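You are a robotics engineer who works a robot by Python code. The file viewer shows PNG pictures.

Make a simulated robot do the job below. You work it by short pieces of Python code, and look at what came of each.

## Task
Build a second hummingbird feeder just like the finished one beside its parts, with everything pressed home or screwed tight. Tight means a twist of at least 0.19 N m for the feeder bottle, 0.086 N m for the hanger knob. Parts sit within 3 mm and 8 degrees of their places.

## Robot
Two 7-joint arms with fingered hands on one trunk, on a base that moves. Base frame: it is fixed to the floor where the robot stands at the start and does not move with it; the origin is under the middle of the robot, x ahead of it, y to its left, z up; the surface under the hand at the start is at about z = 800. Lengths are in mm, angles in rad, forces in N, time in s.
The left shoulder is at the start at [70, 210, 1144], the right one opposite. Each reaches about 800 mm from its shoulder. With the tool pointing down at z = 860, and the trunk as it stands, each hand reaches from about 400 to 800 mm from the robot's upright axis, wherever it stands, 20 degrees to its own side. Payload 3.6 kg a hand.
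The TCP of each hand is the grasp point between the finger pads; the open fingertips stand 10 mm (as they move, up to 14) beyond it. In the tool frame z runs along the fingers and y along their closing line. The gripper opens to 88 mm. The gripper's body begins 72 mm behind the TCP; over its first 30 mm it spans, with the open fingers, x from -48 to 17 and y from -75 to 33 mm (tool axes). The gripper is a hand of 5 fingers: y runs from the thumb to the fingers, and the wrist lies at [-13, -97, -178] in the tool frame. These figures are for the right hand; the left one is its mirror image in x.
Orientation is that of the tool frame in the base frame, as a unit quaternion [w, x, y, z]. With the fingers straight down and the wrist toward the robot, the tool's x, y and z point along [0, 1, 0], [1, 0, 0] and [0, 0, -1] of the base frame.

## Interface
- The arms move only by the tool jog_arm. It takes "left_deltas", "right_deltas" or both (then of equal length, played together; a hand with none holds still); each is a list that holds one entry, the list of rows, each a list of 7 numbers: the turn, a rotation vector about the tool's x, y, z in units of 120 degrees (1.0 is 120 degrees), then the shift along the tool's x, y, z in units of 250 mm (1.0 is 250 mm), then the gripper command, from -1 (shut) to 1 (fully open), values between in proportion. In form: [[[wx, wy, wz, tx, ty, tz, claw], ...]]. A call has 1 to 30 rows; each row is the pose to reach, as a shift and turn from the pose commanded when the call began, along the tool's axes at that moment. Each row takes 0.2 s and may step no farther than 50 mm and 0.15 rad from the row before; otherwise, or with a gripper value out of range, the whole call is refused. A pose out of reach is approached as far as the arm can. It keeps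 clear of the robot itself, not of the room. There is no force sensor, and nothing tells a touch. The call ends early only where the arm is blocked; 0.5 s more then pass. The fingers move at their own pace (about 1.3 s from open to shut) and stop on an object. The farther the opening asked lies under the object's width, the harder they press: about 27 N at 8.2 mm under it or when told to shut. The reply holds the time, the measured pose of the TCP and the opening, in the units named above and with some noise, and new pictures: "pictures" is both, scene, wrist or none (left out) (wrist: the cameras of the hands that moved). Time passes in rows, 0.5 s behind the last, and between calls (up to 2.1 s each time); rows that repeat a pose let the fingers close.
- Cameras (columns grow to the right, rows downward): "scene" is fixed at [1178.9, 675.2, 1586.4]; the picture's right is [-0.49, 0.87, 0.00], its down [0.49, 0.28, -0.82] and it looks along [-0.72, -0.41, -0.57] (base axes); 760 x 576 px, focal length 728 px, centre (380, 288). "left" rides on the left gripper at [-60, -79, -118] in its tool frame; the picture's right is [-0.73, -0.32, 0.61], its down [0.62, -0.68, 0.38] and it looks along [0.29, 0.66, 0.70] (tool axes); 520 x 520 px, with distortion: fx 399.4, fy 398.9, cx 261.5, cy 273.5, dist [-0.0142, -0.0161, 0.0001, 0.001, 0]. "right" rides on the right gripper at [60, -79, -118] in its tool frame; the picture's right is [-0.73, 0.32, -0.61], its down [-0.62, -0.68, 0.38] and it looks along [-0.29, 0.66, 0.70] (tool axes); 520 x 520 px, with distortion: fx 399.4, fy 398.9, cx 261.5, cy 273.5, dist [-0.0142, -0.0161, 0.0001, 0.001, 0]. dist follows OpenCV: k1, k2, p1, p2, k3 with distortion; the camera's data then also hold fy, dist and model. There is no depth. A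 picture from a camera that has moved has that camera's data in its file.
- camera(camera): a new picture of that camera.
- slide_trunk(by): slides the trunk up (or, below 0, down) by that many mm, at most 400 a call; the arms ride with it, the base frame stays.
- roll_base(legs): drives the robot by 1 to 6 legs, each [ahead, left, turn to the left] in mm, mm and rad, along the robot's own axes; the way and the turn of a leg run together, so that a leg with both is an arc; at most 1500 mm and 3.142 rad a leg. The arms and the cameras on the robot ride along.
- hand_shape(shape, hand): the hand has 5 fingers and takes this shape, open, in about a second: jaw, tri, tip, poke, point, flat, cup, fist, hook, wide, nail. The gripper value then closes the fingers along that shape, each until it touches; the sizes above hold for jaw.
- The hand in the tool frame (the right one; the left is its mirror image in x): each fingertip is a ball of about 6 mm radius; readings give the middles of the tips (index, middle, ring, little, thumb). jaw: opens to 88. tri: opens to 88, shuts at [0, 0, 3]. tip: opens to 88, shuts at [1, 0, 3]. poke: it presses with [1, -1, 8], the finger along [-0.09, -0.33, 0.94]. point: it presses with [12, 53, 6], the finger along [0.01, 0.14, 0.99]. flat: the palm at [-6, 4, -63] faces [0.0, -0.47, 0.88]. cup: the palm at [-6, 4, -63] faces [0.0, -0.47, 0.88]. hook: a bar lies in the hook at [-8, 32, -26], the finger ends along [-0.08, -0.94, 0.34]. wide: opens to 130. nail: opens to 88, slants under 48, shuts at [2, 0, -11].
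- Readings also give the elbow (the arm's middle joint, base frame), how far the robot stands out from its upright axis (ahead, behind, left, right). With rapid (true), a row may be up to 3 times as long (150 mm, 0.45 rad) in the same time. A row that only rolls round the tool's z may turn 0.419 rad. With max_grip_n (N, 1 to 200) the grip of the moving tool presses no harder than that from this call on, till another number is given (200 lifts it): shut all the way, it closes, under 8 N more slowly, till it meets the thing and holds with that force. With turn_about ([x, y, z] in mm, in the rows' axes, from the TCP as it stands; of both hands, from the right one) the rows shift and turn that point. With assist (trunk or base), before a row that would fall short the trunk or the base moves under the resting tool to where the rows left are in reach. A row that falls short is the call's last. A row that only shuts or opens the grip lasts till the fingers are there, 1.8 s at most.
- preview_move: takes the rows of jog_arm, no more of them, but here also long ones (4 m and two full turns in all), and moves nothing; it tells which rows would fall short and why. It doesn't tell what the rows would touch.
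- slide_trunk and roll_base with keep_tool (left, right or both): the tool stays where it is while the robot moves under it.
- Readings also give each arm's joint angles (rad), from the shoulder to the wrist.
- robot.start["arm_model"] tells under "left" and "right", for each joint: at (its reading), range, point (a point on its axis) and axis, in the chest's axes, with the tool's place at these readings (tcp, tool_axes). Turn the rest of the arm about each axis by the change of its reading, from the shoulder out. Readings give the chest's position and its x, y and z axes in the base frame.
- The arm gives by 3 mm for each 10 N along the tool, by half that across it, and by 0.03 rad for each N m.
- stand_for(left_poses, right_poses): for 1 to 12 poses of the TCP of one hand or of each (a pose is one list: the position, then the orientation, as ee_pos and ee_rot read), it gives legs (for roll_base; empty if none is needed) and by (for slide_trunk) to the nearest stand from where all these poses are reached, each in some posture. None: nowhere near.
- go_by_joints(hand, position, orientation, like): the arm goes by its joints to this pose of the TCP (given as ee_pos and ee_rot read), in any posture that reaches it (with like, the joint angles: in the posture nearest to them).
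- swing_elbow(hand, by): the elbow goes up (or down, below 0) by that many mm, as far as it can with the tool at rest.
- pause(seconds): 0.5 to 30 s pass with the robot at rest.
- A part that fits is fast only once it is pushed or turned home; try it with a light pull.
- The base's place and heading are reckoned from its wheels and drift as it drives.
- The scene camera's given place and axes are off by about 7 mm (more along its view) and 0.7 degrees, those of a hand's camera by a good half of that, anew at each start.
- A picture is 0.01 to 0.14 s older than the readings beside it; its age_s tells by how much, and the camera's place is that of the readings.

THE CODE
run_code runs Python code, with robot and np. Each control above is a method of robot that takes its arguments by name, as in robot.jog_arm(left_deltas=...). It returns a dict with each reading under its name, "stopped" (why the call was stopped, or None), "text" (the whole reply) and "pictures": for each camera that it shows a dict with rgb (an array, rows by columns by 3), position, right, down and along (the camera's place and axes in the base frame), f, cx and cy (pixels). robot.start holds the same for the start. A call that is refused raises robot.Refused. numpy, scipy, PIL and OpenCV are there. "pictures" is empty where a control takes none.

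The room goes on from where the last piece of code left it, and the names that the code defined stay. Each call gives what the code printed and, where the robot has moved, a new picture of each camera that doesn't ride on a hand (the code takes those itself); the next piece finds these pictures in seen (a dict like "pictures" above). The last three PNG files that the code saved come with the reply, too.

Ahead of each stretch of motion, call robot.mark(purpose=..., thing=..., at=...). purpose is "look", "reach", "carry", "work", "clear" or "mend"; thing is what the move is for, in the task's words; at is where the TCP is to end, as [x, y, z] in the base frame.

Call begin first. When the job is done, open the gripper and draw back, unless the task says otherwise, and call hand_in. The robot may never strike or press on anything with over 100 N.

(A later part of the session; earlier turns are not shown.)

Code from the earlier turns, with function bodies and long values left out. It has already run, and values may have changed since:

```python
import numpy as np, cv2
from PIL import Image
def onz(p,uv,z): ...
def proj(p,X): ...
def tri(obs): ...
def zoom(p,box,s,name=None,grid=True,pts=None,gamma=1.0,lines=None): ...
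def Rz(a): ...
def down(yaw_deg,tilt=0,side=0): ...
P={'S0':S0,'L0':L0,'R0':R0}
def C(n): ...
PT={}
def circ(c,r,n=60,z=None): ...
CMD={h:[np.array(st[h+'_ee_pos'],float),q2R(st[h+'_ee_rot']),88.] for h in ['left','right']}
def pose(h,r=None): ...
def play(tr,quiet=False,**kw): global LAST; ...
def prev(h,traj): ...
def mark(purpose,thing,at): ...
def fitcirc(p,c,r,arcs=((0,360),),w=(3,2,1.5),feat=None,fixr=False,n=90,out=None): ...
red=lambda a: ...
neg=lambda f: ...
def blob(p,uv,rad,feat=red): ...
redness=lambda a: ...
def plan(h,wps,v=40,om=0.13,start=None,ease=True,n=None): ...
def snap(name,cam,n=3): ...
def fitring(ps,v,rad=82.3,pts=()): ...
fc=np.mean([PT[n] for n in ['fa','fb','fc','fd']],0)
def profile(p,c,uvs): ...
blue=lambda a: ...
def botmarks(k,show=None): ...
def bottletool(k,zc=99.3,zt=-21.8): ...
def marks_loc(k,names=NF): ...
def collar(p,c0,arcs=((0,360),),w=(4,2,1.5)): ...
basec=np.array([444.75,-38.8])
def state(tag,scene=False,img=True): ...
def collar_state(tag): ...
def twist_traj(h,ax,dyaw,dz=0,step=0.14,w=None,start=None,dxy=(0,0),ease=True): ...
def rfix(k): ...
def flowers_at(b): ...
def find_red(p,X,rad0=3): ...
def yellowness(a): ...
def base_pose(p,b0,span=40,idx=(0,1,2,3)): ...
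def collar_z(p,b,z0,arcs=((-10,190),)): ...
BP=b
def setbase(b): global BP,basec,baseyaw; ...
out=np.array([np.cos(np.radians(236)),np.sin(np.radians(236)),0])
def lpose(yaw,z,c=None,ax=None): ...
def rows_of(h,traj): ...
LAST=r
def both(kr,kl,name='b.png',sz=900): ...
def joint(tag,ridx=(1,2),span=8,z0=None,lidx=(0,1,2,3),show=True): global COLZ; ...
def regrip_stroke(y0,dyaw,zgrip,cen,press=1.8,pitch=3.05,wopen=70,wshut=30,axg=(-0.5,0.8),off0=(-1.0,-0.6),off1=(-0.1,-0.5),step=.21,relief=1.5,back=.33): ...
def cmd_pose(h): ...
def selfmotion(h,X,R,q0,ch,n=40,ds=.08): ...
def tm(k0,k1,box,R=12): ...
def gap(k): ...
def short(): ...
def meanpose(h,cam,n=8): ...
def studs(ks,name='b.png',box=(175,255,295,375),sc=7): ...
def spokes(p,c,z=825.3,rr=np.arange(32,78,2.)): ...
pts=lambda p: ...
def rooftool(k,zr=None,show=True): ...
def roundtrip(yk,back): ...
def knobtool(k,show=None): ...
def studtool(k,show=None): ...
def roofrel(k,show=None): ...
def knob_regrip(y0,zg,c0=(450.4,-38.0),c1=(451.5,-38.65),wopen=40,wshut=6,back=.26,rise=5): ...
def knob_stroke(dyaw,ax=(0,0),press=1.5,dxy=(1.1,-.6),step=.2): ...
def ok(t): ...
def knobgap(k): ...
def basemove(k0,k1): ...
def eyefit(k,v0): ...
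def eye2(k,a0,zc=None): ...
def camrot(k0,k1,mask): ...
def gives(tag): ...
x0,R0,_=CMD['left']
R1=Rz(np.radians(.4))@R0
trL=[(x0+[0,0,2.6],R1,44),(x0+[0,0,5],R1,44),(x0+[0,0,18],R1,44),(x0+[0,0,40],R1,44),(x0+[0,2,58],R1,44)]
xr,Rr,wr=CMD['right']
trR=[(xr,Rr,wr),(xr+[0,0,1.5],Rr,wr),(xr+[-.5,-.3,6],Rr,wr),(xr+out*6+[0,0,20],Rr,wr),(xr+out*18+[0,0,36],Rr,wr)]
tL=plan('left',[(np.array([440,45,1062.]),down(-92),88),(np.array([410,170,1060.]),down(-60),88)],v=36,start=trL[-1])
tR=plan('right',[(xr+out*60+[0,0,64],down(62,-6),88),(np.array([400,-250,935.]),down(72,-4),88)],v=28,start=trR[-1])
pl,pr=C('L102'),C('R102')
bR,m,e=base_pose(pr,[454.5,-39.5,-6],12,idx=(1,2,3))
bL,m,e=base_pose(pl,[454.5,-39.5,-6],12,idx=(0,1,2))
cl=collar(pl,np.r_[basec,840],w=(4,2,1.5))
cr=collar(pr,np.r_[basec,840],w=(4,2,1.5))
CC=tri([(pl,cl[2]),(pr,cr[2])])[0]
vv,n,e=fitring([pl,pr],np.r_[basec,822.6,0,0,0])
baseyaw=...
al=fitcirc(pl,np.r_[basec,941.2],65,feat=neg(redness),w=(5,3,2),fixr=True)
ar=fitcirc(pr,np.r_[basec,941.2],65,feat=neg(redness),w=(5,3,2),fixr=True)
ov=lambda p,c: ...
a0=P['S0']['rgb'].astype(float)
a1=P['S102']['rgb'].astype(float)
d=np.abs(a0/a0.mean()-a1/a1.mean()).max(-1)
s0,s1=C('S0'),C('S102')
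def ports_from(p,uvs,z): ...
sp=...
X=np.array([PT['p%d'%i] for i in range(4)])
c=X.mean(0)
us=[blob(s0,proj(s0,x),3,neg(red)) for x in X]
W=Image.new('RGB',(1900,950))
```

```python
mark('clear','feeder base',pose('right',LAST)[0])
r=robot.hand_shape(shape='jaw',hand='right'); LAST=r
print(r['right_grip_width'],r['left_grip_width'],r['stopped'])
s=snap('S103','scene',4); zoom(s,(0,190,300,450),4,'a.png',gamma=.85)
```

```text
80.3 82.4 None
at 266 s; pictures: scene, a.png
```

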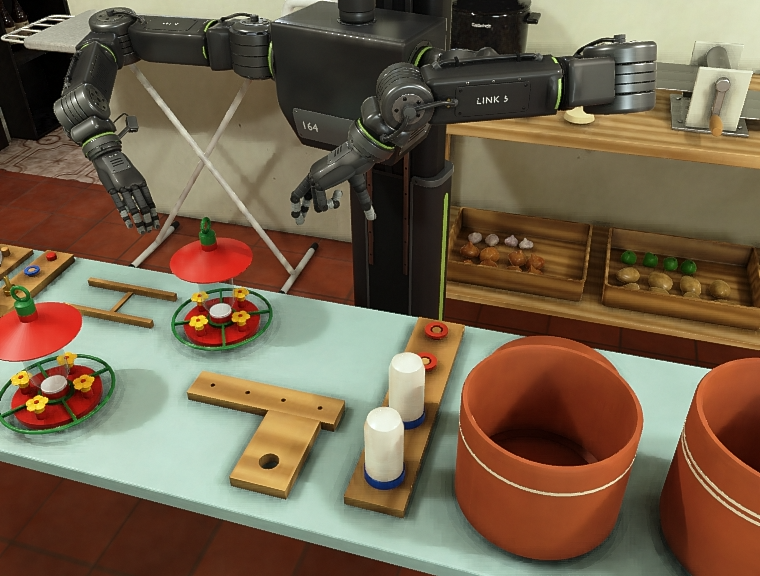

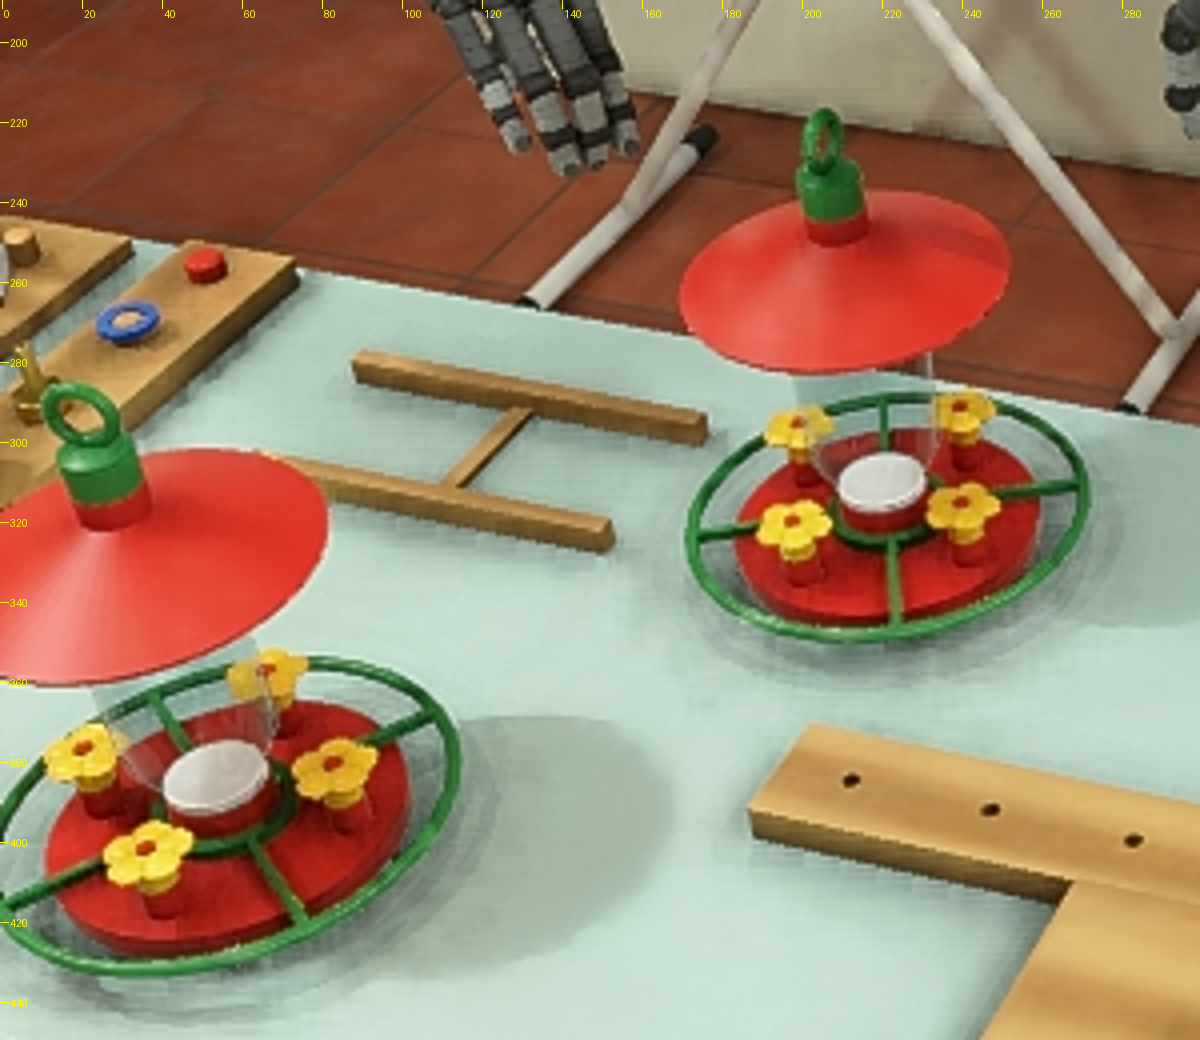

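Request:
hand_in()

```text
Handed in.
```

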